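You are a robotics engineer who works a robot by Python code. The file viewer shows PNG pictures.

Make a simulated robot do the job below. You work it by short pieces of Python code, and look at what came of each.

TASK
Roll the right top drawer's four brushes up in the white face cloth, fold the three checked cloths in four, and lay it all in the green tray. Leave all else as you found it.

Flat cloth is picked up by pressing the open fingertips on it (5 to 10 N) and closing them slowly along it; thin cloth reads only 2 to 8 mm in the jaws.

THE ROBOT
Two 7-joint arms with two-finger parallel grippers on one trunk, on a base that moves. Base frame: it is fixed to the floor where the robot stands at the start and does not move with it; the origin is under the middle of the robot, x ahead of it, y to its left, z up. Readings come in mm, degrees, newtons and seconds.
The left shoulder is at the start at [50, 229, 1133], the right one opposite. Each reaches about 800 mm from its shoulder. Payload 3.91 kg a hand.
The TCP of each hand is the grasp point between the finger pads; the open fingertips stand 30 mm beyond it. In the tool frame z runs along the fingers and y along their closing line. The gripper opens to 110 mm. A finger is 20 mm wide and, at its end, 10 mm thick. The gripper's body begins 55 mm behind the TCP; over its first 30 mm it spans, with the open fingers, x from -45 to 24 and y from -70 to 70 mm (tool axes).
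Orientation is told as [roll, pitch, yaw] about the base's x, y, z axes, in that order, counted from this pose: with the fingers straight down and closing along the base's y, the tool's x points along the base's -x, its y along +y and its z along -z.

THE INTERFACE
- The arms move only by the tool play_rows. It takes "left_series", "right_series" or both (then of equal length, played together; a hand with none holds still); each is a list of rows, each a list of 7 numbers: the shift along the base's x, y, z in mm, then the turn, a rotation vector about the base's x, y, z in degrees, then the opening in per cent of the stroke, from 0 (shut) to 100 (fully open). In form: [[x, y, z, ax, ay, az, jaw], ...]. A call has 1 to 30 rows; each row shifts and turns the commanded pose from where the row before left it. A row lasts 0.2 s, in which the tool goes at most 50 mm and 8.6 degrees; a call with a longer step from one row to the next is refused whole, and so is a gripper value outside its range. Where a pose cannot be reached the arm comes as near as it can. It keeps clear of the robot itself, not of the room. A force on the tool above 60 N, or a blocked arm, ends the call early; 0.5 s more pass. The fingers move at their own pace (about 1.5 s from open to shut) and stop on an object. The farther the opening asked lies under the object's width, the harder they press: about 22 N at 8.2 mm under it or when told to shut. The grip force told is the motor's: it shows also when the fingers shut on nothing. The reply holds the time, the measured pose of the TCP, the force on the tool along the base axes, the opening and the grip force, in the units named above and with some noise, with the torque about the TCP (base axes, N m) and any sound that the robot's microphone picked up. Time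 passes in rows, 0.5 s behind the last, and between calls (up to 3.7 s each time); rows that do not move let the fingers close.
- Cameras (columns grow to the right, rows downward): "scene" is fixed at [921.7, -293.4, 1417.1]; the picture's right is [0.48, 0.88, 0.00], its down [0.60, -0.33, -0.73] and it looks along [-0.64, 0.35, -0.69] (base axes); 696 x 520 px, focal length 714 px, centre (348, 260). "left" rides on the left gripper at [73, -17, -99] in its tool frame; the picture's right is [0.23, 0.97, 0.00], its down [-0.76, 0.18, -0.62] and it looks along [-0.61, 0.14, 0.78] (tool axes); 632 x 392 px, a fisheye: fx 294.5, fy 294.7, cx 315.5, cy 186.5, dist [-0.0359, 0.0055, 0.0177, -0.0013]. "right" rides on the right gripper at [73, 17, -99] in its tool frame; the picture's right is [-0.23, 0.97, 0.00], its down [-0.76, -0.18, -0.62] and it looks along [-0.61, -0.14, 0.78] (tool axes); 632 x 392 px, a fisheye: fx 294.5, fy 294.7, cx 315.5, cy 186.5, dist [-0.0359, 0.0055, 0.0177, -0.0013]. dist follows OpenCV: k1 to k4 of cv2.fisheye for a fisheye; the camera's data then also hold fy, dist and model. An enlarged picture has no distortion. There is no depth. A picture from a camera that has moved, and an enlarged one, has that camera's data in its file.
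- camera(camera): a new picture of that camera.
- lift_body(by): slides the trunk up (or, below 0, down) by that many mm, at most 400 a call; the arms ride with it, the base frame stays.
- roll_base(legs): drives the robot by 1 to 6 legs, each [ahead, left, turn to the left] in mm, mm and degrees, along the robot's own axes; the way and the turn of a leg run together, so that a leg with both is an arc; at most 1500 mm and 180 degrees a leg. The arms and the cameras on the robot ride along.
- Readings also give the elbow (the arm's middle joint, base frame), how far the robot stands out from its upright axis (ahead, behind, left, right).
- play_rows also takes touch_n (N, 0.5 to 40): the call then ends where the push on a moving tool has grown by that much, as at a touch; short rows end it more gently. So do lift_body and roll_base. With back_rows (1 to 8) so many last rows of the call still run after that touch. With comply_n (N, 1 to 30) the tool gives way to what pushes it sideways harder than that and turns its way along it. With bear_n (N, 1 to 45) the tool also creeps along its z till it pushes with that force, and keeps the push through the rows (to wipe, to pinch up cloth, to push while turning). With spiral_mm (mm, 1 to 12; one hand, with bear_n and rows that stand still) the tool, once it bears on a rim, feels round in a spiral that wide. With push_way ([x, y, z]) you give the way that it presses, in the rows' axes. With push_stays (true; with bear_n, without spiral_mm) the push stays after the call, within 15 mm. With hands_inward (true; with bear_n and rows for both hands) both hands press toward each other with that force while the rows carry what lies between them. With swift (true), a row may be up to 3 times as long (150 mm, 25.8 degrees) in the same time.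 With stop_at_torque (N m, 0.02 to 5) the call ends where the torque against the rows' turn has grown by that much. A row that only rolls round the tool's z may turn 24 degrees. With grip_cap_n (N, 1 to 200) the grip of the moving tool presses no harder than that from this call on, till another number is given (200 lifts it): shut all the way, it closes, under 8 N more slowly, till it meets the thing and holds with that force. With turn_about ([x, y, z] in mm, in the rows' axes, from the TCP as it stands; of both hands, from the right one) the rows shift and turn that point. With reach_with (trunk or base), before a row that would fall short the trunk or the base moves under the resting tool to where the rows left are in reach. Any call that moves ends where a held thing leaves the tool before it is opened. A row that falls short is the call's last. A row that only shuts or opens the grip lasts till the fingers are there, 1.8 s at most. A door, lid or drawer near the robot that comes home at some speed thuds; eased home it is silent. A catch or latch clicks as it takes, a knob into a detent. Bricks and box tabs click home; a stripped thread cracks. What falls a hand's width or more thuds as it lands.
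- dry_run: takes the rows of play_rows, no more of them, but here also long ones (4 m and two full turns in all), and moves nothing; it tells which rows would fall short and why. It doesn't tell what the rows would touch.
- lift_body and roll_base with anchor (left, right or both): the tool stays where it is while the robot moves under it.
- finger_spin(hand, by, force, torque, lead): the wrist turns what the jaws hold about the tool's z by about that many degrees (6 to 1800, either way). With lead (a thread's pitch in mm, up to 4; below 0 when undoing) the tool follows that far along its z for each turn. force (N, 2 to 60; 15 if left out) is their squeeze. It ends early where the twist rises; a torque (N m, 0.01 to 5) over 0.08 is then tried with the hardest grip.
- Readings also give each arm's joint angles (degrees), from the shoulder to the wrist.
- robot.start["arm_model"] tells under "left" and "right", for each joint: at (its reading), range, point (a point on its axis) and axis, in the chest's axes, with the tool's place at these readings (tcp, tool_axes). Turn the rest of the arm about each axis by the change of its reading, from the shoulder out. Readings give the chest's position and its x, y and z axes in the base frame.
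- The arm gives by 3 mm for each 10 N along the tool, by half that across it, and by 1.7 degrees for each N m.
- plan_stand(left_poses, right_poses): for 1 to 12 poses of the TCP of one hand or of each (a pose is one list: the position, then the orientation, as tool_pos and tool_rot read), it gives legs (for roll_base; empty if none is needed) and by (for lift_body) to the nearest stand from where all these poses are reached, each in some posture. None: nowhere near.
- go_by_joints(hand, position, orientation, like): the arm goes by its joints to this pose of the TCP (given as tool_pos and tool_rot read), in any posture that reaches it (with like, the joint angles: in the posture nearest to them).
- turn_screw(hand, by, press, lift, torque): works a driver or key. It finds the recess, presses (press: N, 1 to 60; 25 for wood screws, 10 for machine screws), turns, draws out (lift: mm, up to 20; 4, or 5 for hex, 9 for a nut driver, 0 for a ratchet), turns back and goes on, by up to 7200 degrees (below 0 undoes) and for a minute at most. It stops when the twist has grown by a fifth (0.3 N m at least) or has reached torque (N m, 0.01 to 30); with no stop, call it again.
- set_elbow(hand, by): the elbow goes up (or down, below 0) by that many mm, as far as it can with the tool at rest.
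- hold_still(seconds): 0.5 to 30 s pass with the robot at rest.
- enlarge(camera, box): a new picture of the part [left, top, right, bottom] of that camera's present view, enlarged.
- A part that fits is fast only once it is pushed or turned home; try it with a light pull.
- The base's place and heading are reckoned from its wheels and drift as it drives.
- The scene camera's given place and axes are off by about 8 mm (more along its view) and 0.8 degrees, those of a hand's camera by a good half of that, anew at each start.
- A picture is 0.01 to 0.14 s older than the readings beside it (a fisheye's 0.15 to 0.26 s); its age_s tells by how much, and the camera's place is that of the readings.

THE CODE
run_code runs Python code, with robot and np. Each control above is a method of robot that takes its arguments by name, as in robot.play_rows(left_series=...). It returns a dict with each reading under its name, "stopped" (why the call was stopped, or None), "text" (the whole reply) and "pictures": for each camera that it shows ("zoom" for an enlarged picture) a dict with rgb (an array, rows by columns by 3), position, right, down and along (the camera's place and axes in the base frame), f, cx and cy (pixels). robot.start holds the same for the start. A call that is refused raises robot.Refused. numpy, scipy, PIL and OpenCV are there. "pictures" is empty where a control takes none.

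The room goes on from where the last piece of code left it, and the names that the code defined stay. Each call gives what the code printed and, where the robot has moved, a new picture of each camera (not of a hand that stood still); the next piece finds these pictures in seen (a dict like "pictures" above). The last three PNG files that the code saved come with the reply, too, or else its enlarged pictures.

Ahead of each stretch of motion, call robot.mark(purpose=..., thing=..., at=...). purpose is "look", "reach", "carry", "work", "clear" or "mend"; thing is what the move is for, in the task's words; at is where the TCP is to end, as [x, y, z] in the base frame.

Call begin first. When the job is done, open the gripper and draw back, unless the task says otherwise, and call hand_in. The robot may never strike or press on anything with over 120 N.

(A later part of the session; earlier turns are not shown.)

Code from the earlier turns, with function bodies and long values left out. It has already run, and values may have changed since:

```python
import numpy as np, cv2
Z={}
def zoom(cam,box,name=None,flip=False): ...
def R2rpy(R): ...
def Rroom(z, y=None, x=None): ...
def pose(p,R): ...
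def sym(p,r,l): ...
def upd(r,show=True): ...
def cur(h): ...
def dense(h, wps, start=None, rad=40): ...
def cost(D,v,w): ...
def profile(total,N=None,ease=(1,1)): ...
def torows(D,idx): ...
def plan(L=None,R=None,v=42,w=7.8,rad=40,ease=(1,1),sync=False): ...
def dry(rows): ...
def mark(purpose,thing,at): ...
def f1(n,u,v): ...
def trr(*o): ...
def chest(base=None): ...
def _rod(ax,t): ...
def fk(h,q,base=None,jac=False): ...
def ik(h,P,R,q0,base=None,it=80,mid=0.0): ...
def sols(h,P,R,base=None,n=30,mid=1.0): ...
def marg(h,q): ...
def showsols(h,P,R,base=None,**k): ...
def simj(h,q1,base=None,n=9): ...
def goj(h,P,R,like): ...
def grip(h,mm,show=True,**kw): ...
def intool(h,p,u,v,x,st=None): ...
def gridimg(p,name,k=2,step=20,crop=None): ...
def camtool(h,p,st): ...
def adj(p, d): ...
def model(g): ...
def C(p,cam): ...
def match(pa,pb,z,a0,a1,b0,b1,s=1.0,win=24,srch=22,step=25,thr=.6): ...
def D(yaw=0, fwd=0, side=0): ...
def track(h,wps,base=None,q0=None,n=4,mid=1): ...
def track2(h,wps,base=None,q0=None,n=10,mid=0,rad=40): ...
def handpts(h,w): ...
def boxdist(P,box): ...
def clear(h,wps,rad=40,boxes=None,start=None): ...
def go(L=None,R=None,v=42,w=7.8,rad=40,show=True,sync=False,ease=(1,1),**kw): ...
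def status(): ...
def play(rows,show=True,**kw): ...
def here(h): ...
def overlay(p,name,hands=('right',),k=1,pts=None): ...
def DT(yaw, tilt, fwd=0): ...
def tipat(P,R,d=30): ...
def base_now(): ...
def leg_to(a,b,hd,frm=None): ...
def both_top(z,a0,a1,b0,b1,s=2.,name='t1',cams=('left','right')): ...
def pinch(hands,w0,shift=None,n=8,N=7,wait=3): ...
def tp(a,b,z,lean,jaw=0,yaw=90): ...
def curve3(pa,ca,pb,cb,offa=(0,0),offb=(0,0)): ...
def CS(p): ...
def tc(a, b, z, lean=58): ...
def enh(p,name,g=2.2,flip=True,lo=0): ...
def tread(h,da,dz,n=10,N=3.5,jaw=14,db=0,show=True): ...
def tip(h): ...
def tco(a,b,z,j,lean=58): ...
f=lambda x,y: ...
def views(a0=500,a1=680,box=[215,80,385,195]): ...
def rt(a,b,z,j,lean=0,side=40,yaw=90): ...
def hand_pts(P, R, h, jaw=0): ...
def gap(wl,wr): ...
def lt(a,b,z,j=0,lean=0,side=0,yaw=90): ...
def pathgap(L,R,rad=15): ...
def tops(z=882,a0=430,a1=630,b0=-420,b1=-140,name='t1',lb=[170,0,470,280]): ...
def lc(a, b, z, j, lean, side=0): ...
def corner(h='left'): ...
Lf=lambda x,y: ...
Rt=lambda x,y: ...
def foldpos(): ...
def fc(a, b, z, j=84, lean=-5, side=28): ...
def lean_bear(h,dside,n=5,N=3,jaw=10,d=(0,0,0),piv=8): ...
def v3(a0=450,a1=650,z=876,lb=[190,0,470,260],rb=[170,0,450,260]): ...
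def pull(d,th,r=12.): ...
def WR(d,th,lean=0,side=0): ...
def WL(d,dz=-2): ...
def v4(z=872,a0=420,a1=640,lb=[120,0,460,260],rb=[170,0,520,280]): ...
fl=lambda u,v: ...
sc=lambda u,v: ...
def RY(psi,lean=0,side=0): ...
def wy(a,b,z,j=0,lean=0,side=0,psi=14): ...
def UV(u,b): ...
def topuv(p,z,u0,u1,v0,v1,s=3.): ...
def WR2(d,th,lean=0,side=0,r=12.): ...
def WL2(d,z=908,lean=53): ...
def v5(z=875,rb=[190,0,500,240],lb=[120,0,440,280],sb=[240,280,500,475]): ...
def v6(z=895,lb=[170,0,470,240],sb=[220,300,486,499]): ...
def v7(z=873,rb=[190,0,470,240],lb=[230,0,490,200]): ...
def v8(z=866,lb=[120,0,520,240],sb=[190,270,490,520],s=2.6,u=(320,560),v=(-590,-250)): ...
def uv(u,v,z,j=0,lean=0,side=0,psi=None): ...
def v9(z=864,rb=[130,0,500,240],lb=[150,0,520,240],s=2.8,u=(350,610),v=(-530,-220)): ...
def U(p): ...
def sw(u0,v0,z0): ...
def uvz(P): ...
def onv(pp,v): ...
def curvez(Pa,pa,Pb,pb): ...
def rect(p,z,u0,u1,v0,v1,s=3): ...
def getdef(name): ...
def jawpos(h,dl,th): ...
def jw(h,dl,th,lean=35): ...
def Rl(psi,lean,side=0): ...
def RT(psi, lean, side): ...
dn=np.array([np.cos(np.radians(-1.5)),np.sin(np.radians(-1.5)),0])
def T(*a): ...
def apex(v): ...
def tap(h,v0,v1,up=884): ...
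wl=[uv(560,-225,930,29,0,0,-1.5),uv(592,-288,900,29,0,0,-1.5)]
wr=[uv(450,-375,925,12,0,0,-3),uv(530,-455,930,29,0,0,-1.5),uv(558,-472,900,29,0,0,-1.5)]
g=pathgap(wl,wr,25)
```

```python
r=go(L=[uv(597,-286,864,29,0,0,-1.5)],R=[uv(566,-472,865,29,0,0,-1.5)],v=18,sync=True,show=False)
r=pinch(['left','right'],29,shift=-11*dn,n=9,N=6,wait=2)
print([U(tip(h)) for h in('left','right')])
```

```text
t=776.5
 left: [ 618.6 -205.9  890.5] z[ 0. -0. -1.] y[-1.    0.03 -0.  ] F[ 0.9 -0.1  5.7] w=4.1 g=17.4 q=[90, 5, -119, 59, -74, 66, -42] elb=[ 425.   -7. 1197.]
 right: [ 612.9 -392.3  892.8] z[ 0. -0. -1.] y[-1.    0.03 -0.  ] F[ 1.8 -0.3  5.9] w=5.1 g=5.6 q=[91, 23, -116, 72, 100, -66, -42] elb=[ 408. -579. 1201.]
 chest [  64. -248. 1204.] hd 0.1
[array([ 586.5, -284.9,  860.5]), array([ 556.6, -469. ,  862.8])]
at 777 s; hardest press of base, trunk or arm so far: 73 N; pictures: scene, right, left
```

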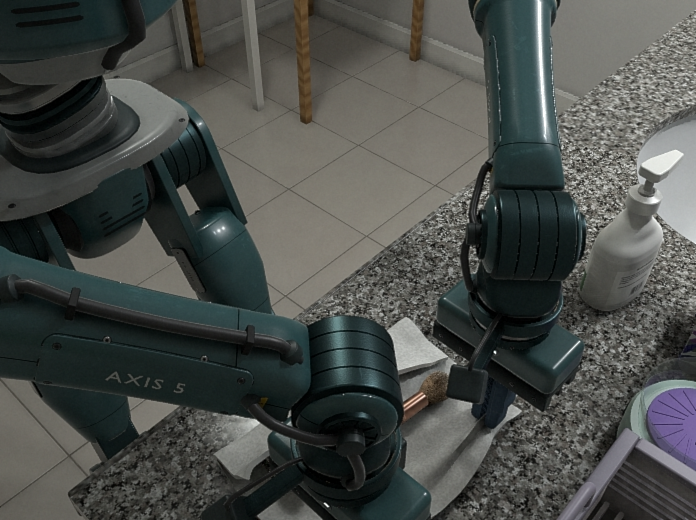

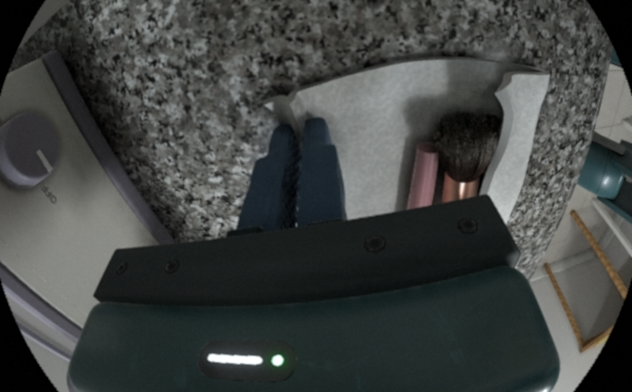

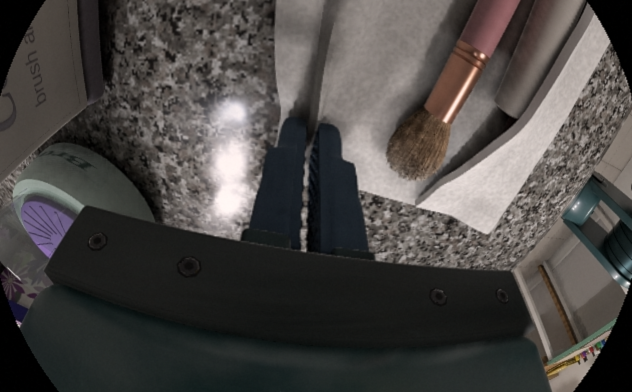

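```python
def vL(u): return -285+0.13*(586-u)
def vR(u): return -469+0.13*(556-u)
def JL(u,z,lean=0,j=0): return uv(u,vL(u),z,j,lean,0,-1.5)
def JR(u,z,lean=0,j=0): return uv(u,vR(u),z,j,lean,0,-1.5)
wl=[JL(579,886),JL(553,913,4),JL(535,921,10)]
wr=[JR(549,888),JR(520,916,4),JR(500,924,10)]
mark('work','face cloth: roll the far flap over the brushes',JR(420,895,35)[0])
r=go(L=wl,R=wr,v=8,w=4,rad=14,sync=True)
v9(880,u=(390,570),v=(-520,-210),s=3)
zoom('right',[260,20,450,200],'z2'); enh(Z['z2'],'z2',0.9,True)
```

```text
t=779.8
 left: [ 561.2 -204.9  947. ] z[ 0.17  0.   -0.99] y[-0.99  0.03 -0.17] F[-0.7 -1.   0.1] w=4.1 g=17.4 q=[104, 14, -122, 90, -85, 60, -18] elb=[ 413.   37. 1268.]
 right: [ 549.8 -392.5  950. ] z[ 0.16 -0.01 -0.99] y[-0.99  0.03 -0.17] F[0.5 1.1 0.2] w=4.8 g=5.3 q=[103, 33, -119, 102, 87, -63, -20] elb=[ 380. -632. 1253.]
 chest [  65. -248. 1203.] hd 0.1
left u,v,z 534.6 -277.0 917.4
right u,v,z 498.7 -461.7 920.4
at 780 s; hardest press of base, trunk or arm so far: 73 N; pictures: scene, right, left, z3.png, t1.png, z2.png
```

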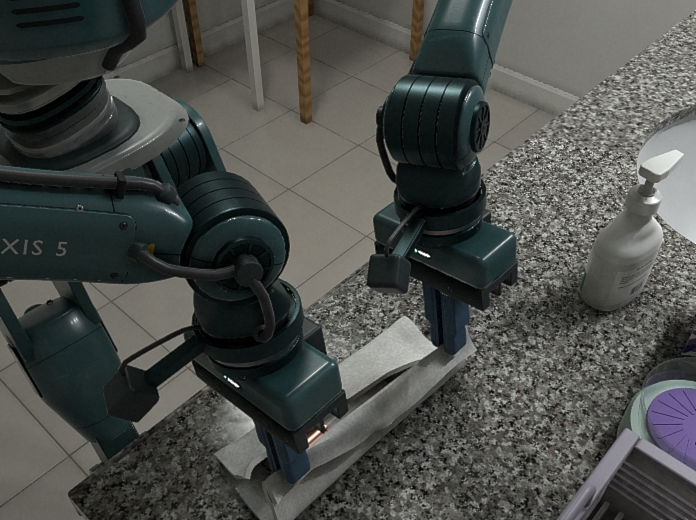

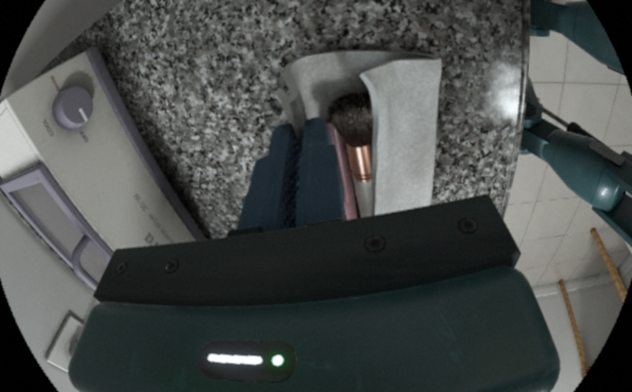

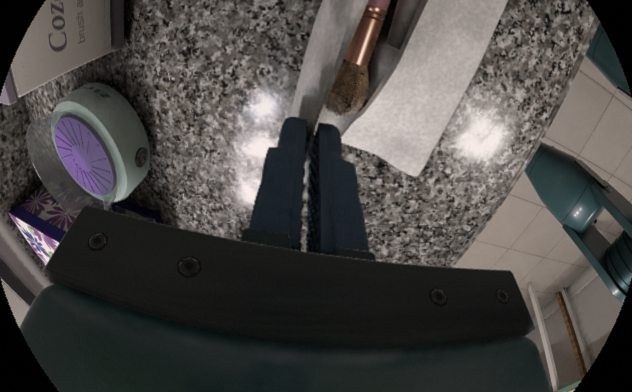

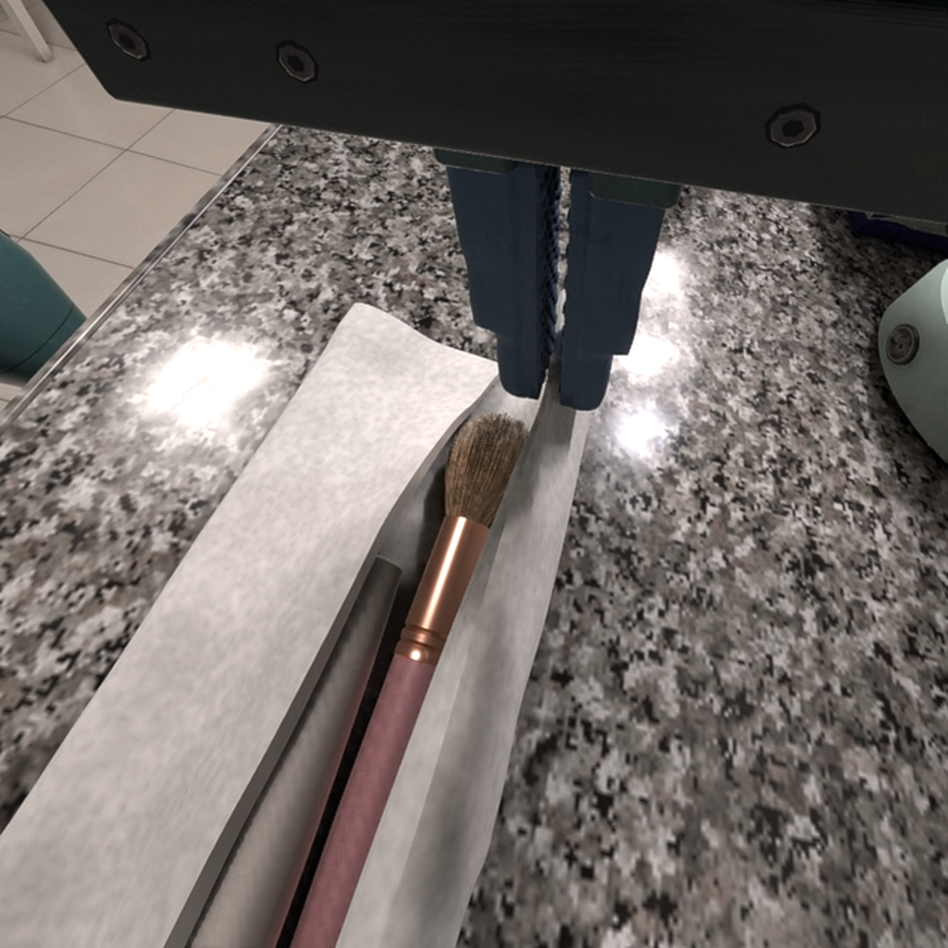

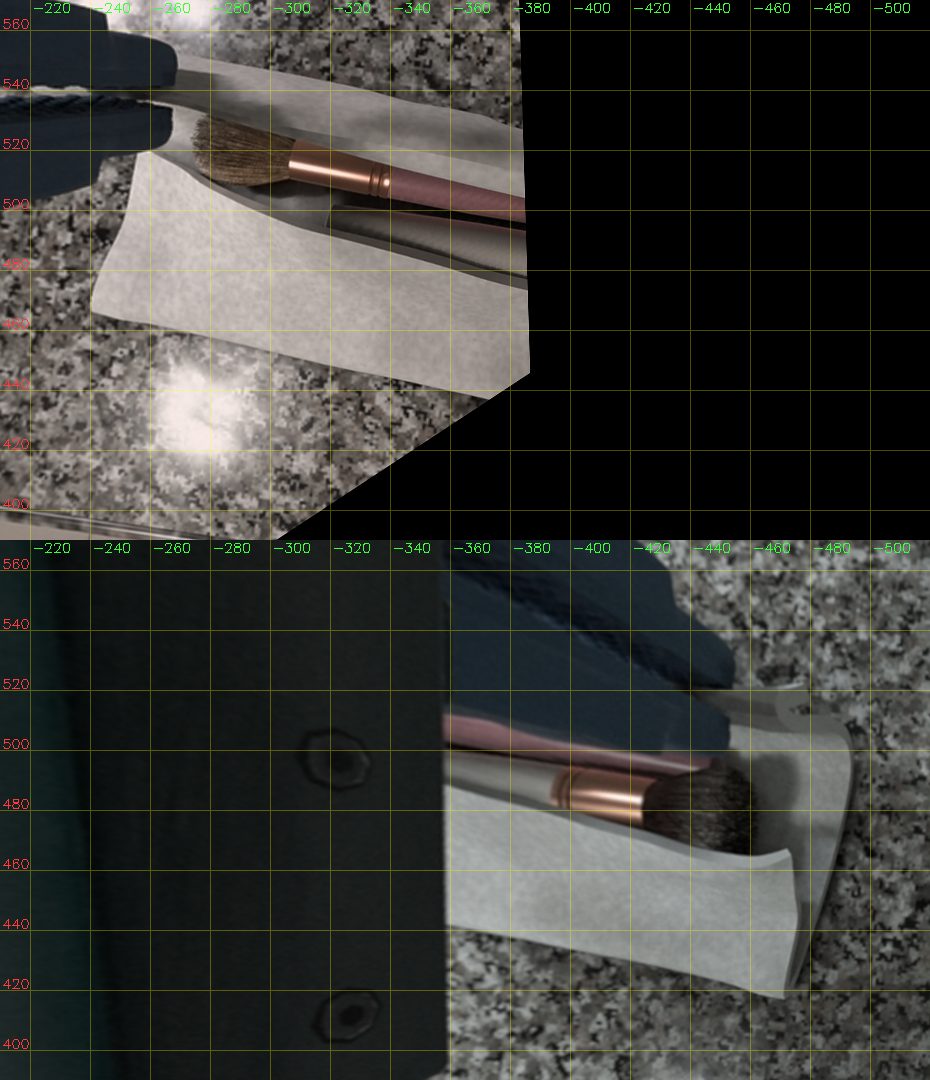

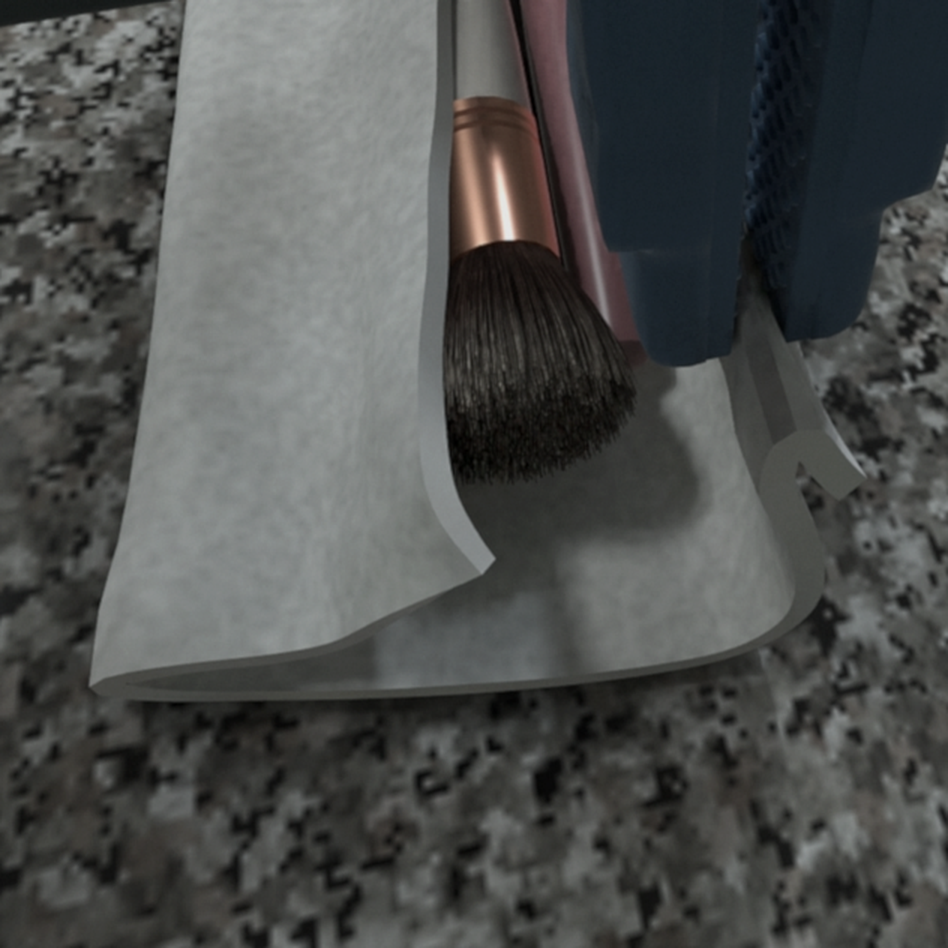

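```python
r=go(L=[JL(521,930,14)],R=[JR(487,933,14)],v=5,w=4,sync=True)
v9(880,u=(390,570),v=(-520,-210),s=3)
zoom('right',[260,20,450,200],'z2'); enh(Z['z2'],'z2',0.9,True)
```

```text
t=781.3
 left: [ 545.3 -206.1  959.3] z[ 0.24 -0.01 -0.97] y[-0.97  0.02 -0.24] F[-0.8 -0.1  0.1] w=3.9 g=17.7 q=[108, 15, -123, 98, -91, 57, -9] elb=[ 407.   45. 1285.]
 right: [ 535.2 -393.1  961.8] z[ 0.24 -0.   -0.97] y[-0.97  0.03 -0.24] F[ 0.5  0.6 -0.1] w=4.8 g=5.1 q=[105, 36, -119, 109, 81, -63, -13] elb=[ 371. -643. 1262.]
 chest [  65. -248. 1203.] hd 0.1
left u,v,z 520.8 -276.7 930.2
right u,v,z 486.5 -460.6 932.7
at 783 s; hardest press of base, trunk or arm so far: 73 N; pictures: scene, right, left, z3.png, t1.png, z2.png
```

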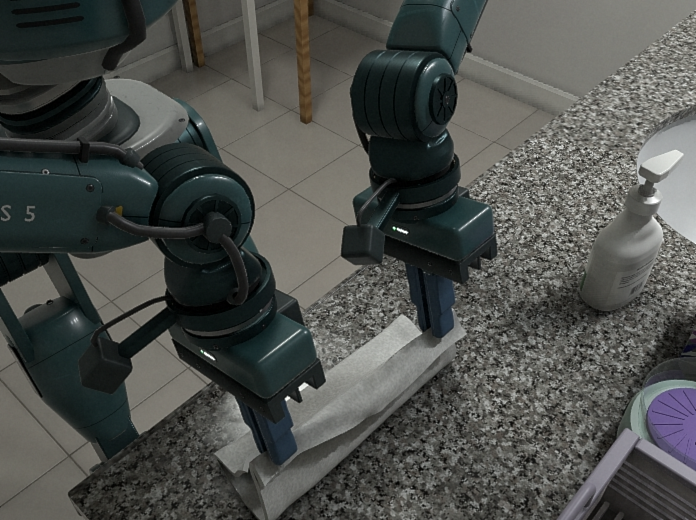

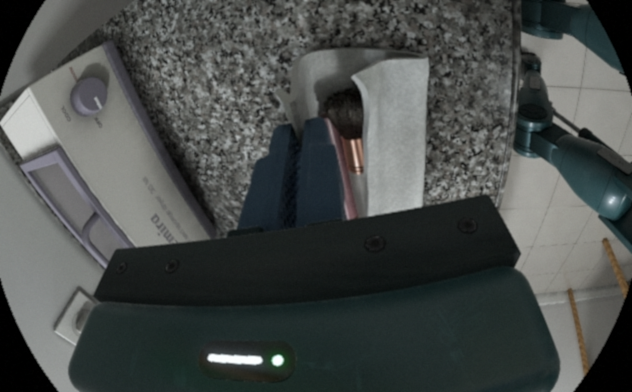

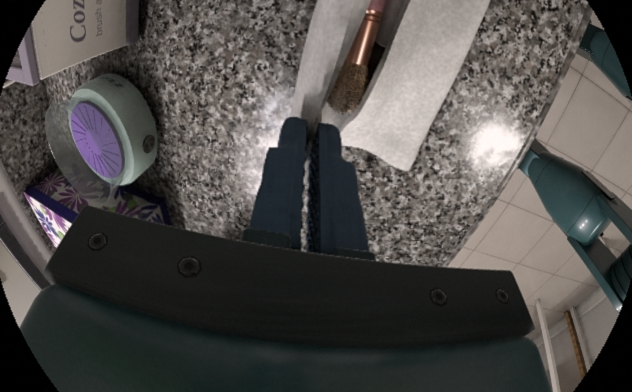

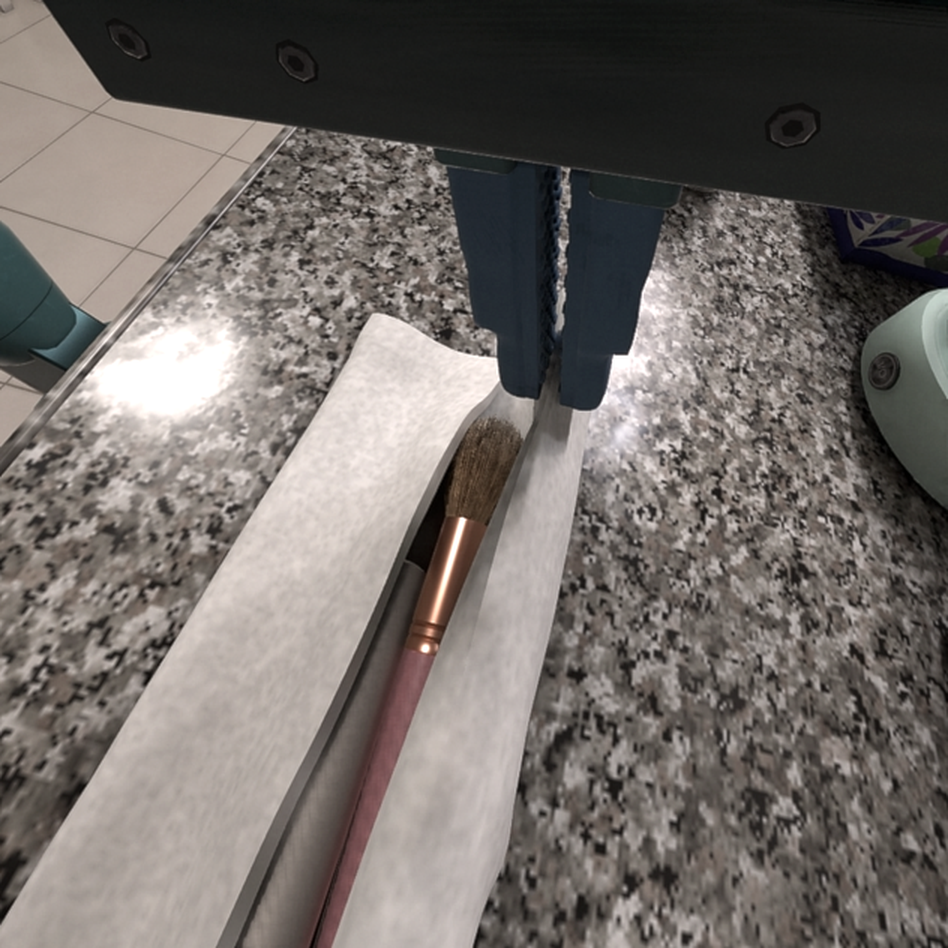

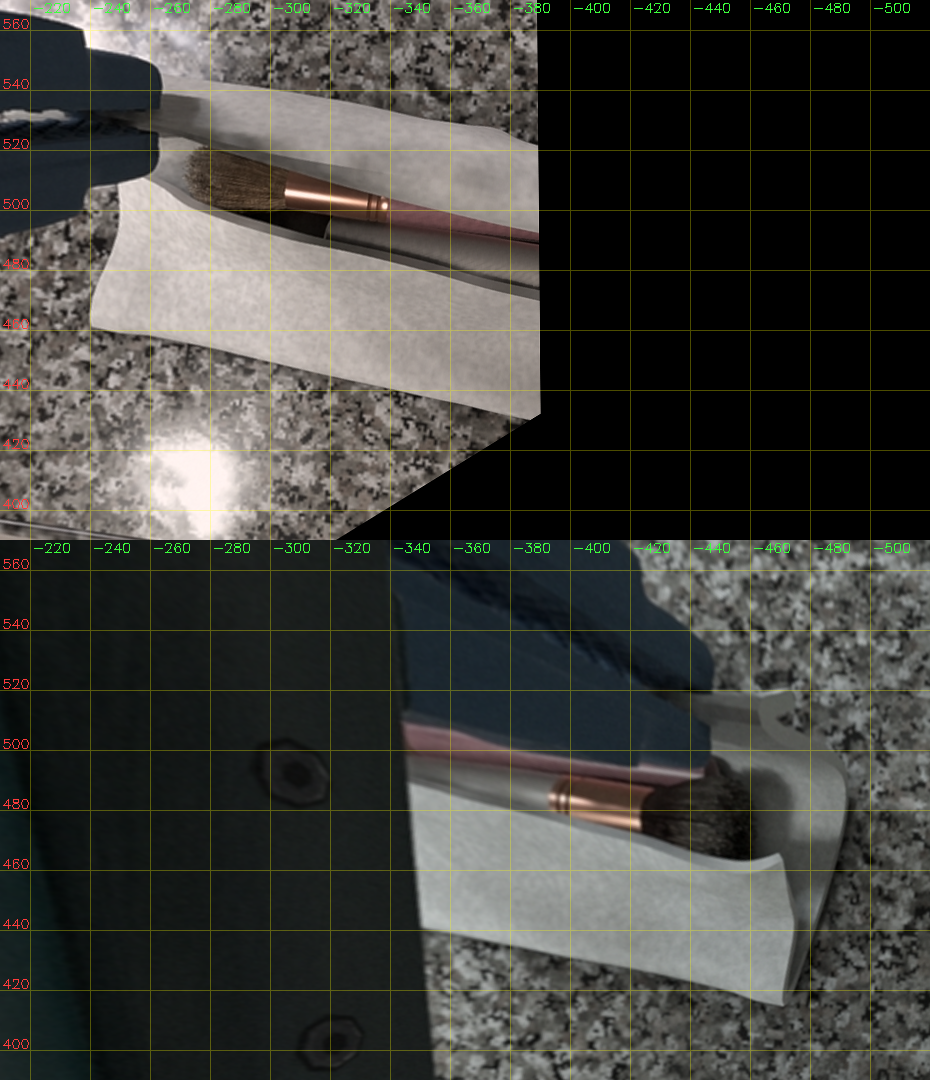

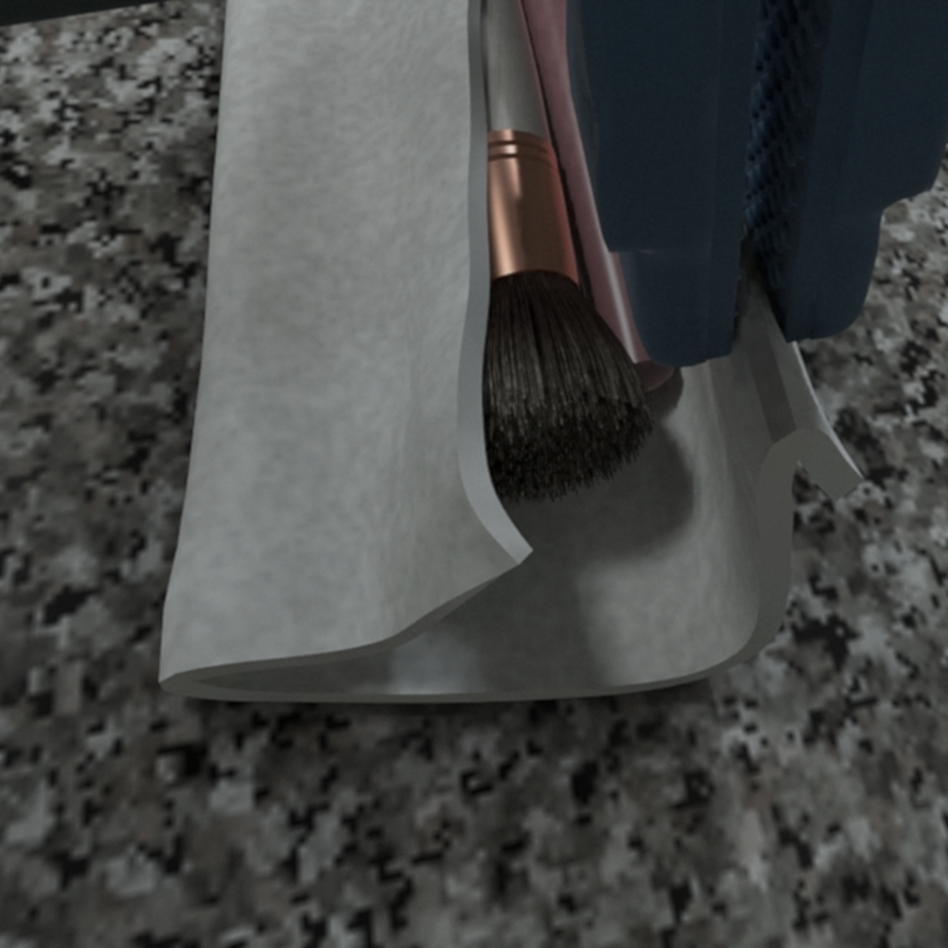

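```python
r=go(L=[JL(511,940,18)],R=[JR(476,944,18)],v=4,w=4,sync=True)
v9(880,u=(390,570),v=(-520,-210),s=3)
zoom('right',[260,20,450,200],'z2'); enh(Z['z2'],'z2',0.9,True)
```

```text
t=784.6
 left: [ 533.4 -206.4  968.7] z[ 0.31 -0.01 -0.95] y[-0.95  0.02 -0.31] F[-0.8 -0.4  0. ] w=3.9 g=16.7 q=[111, 15, -124, 104, -96, 56, -2] elb=[ 403.   44. 1302.]
 right: [ 523.  -392.3  972.9] z[ 0.31 -0.01 -0.95] y[-0.95  0.02 -0.31] F[0.4 0.4 0. ] w=4.8 g=4.9 q=[107, 37, -120, 115, 76, -64, -7] elb=[ 365. -649. 1269.]
 chest [  65. -248. 1204.] hd 0.1
left u,v,z 511.2 -275.7 940.2
right u,v,z 476.3 -458.7 944.3
at 785 s; hardest press of base, trunk or arm so far: 73 N; pictures: scene, right, left, z3.png, t1.png, z2.png
```

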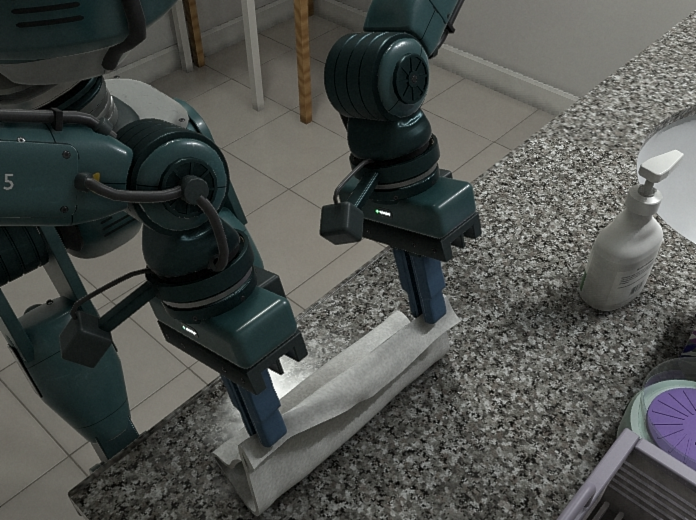

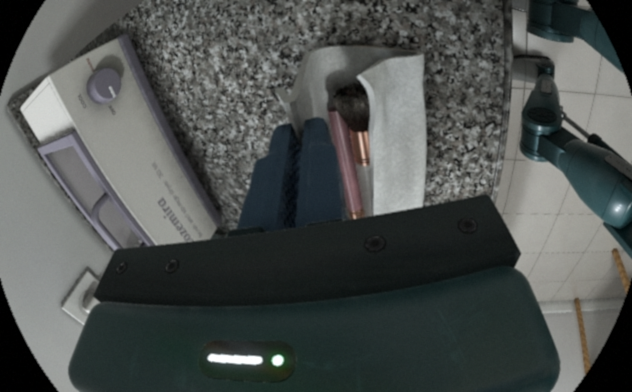

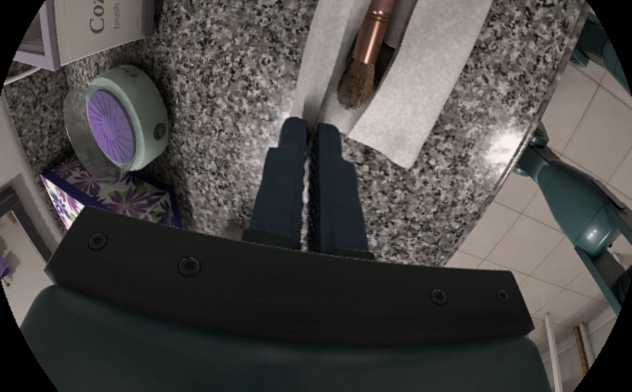

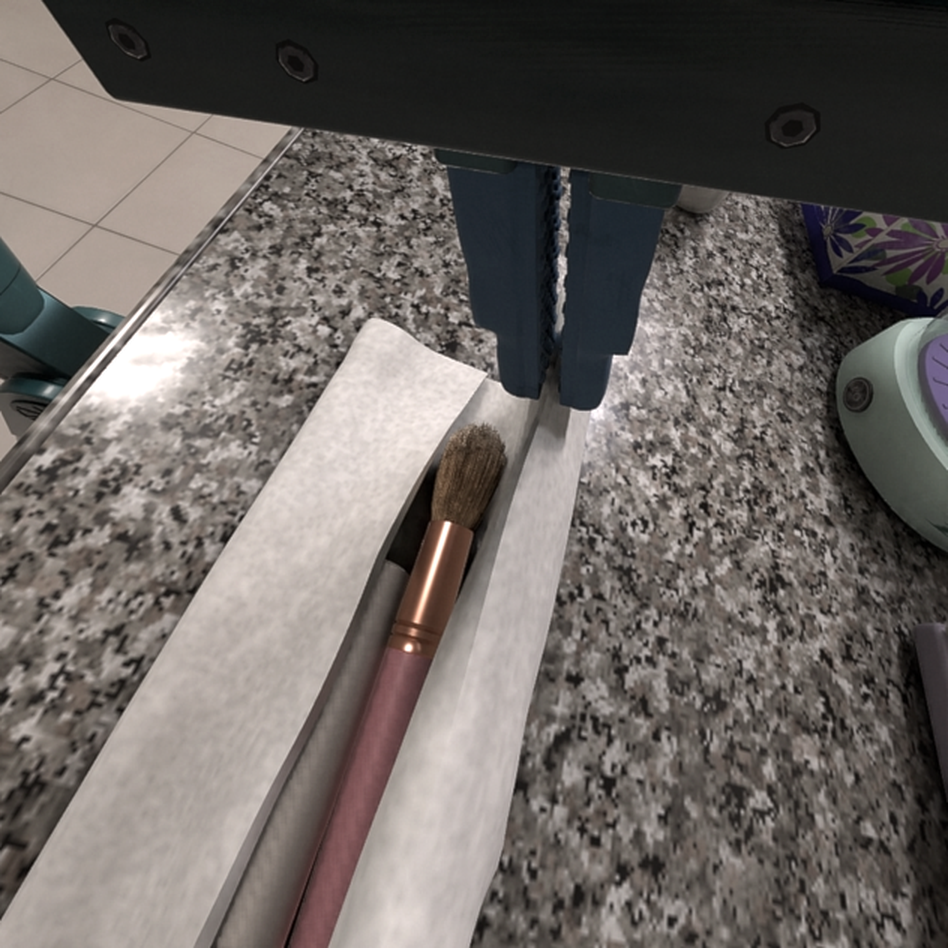

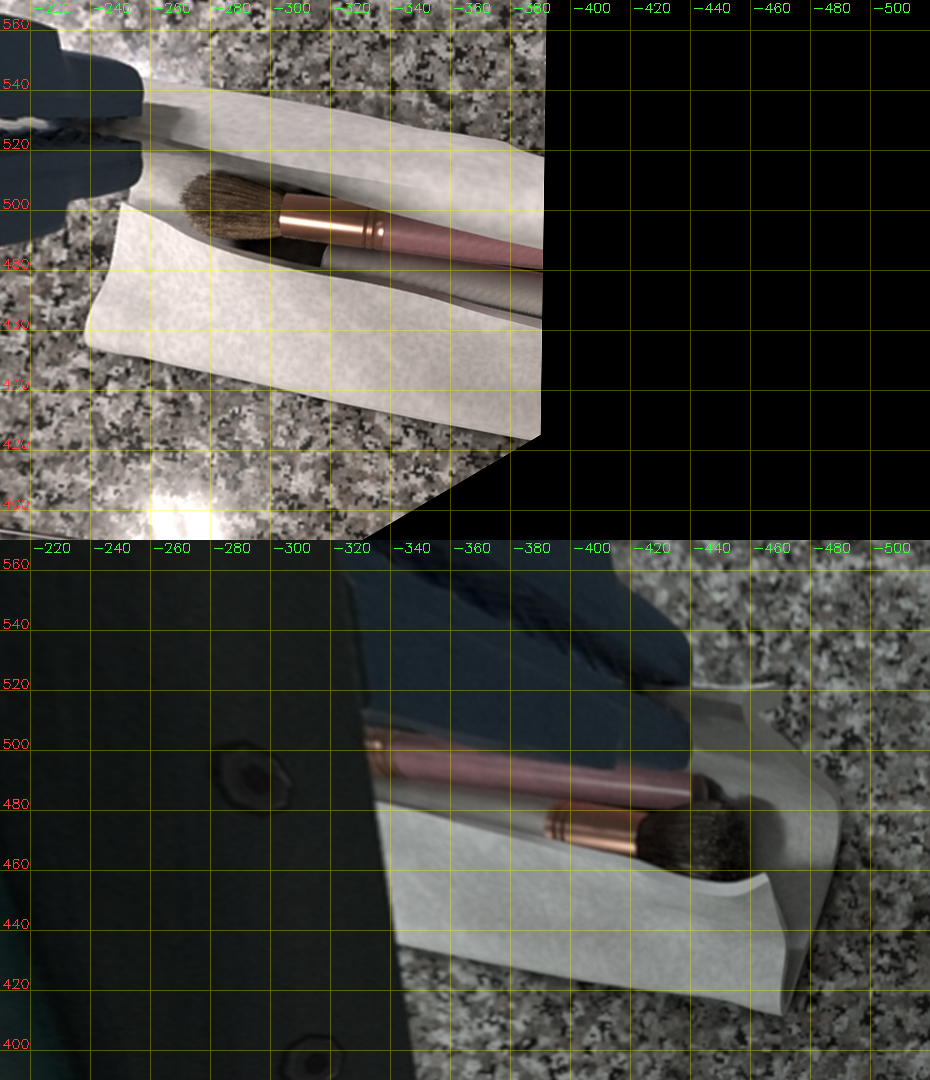

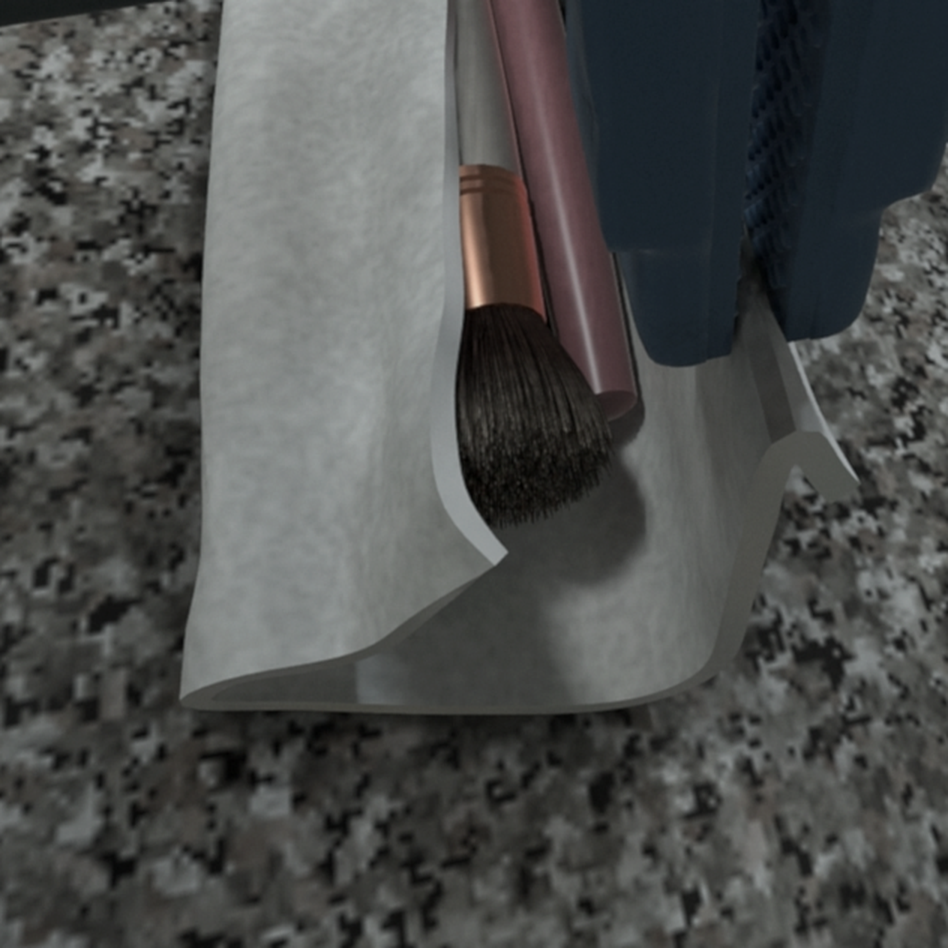

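```python
Q1r,Q1l,Q1z=Z['z1'],Z['z3'],Z['z2']
r=go(L=[JL(506,939.5,38)],R=[JR(470,943.5,38)],v=5,w=6,sync=True)
v9(880,u=(390,570),v=(-520,-210),s=3)
zoom('right',[260,20,450,200],'z2'); enh(Z['z2'],'z2',0.9,True)
```

```text
t=786.5
 left: [ 518.2 -205.4  963.2] z[ 0.62 -0.02 -0.79] y[-0.79  0.02 -0.62] F[-0.9 -0.4  0.2] w=3.7 g=17.3 q=[111, 12, -129, 117, -129, 62, 30] elb=[ 405.   31. 1302.]
 right: [ 506.9 -391.3  966.9] z[ 0.62 -0.01 -0.79] y[-0.79  0.02 -0.62] F[ 0.8  0.4 -0.1] w=4.8 g=5.2 q=[104, 38, -125, 129, 41, -69, 18] elb=[ 365. -655. 1254.]
 chest [  65. -248. 1204.] hd 0.1
left u,v,z 505.1 -274.2 939.6
right u,v,z 469.9 -456.8 943.3
at 787 s; hardest press of base, trunk or arm so far: 73 N; pictures: scene, right, left, z3.png, t1.png, z2.png
```

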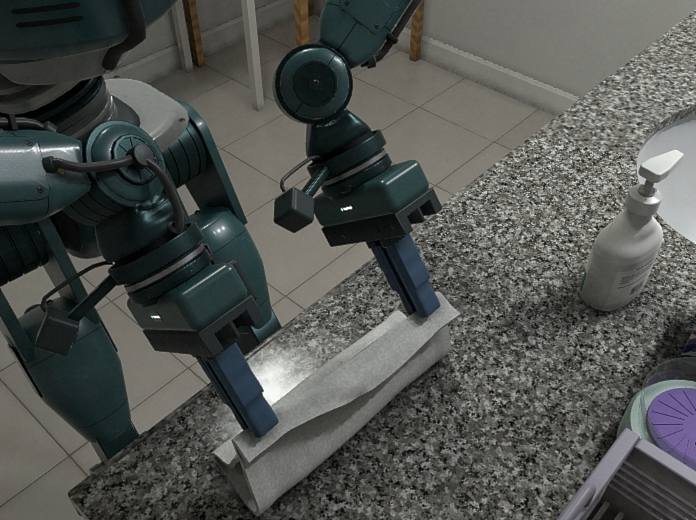

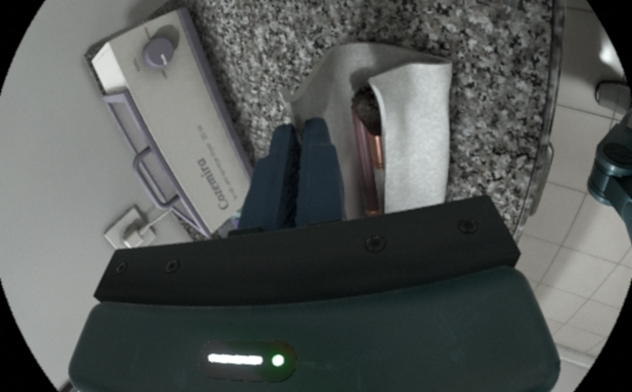

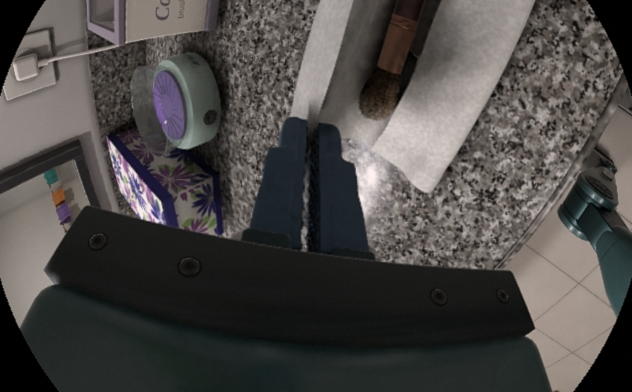

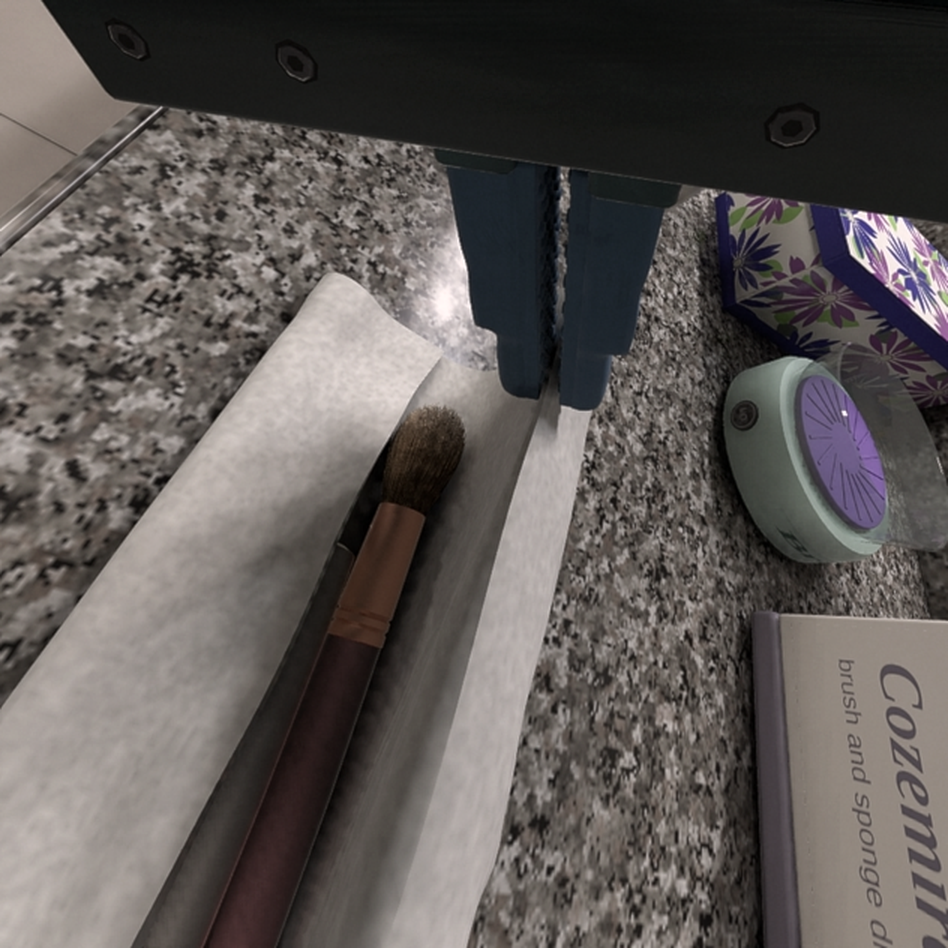

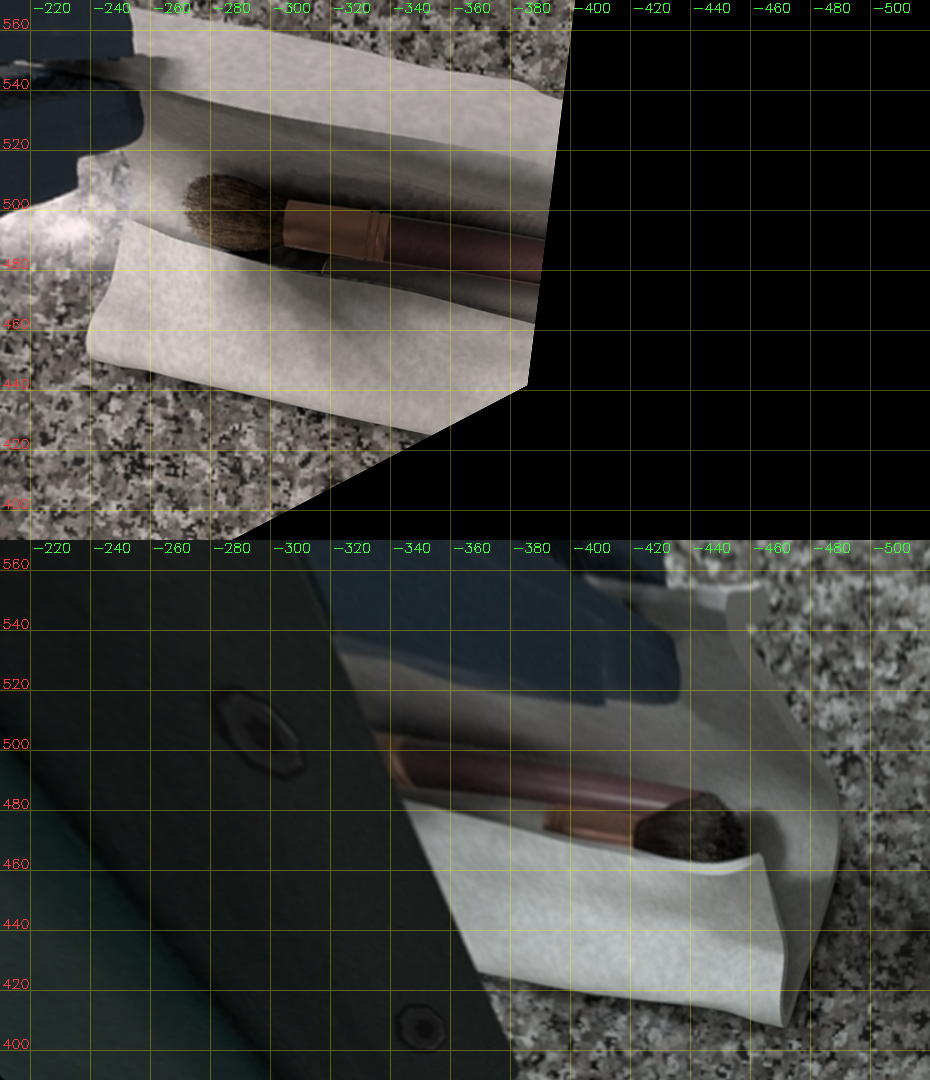

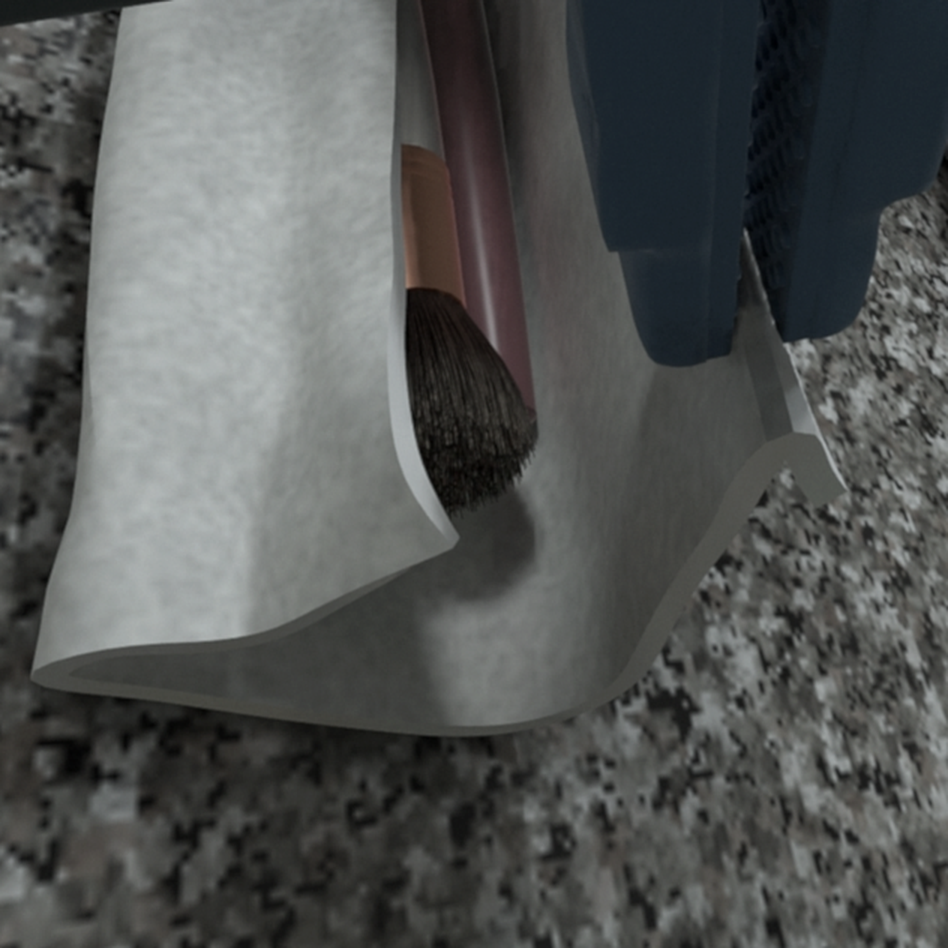

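```python
wl=[JL(487,933,38),JL(470,918,38),JL(468,898,38),JL(465,887,38)]
wr=[JR(454,936,38),JR(439,922,38),JR(441,900,38),JR(438,887,38)]
r=go(L=wl,R=wr,v=7,w=5,rad=7,sync=True)
v9(880,u=(370,550),v=(-520,-210),s=3)
zoom('right',[240,20,430,200],'z2'); enh(Z['z2'],'z2',0.9,True)
```

```text
t=789.6
 left: [ 478.1 -206.1  910.1] z[ 0.61 -0.01 -0.79] y[-0.79  0.02 -0.61] F[-1.  -0.5  0.5] w=3.7 g=16.9 q=[104, 8, -133, 120, -138, 68, 40] elb=[ 418.   11. 1262.]
 right: [ 475.6 -393.   911. ] z[ 0.61 -0.02 -0.79] y[-0.79  0.02 -0.61] F[0.3 0.5 0.7] w=4.8 g=4.9 q=[93, 38, -126, 130, 29, -74, 24] elb=[ 372. -653. 1205.]
 chest [  65. -248. 1203.] hd 0.1
left u,v,z 465.3 -269.5 886.4
right u,v,z 438.4 -454.7 887.3
at 790 s; hardest press of base, trunk or arm so far: 73 N; pictures: scene, right, left, z3.png, t1.png, z2.png
```

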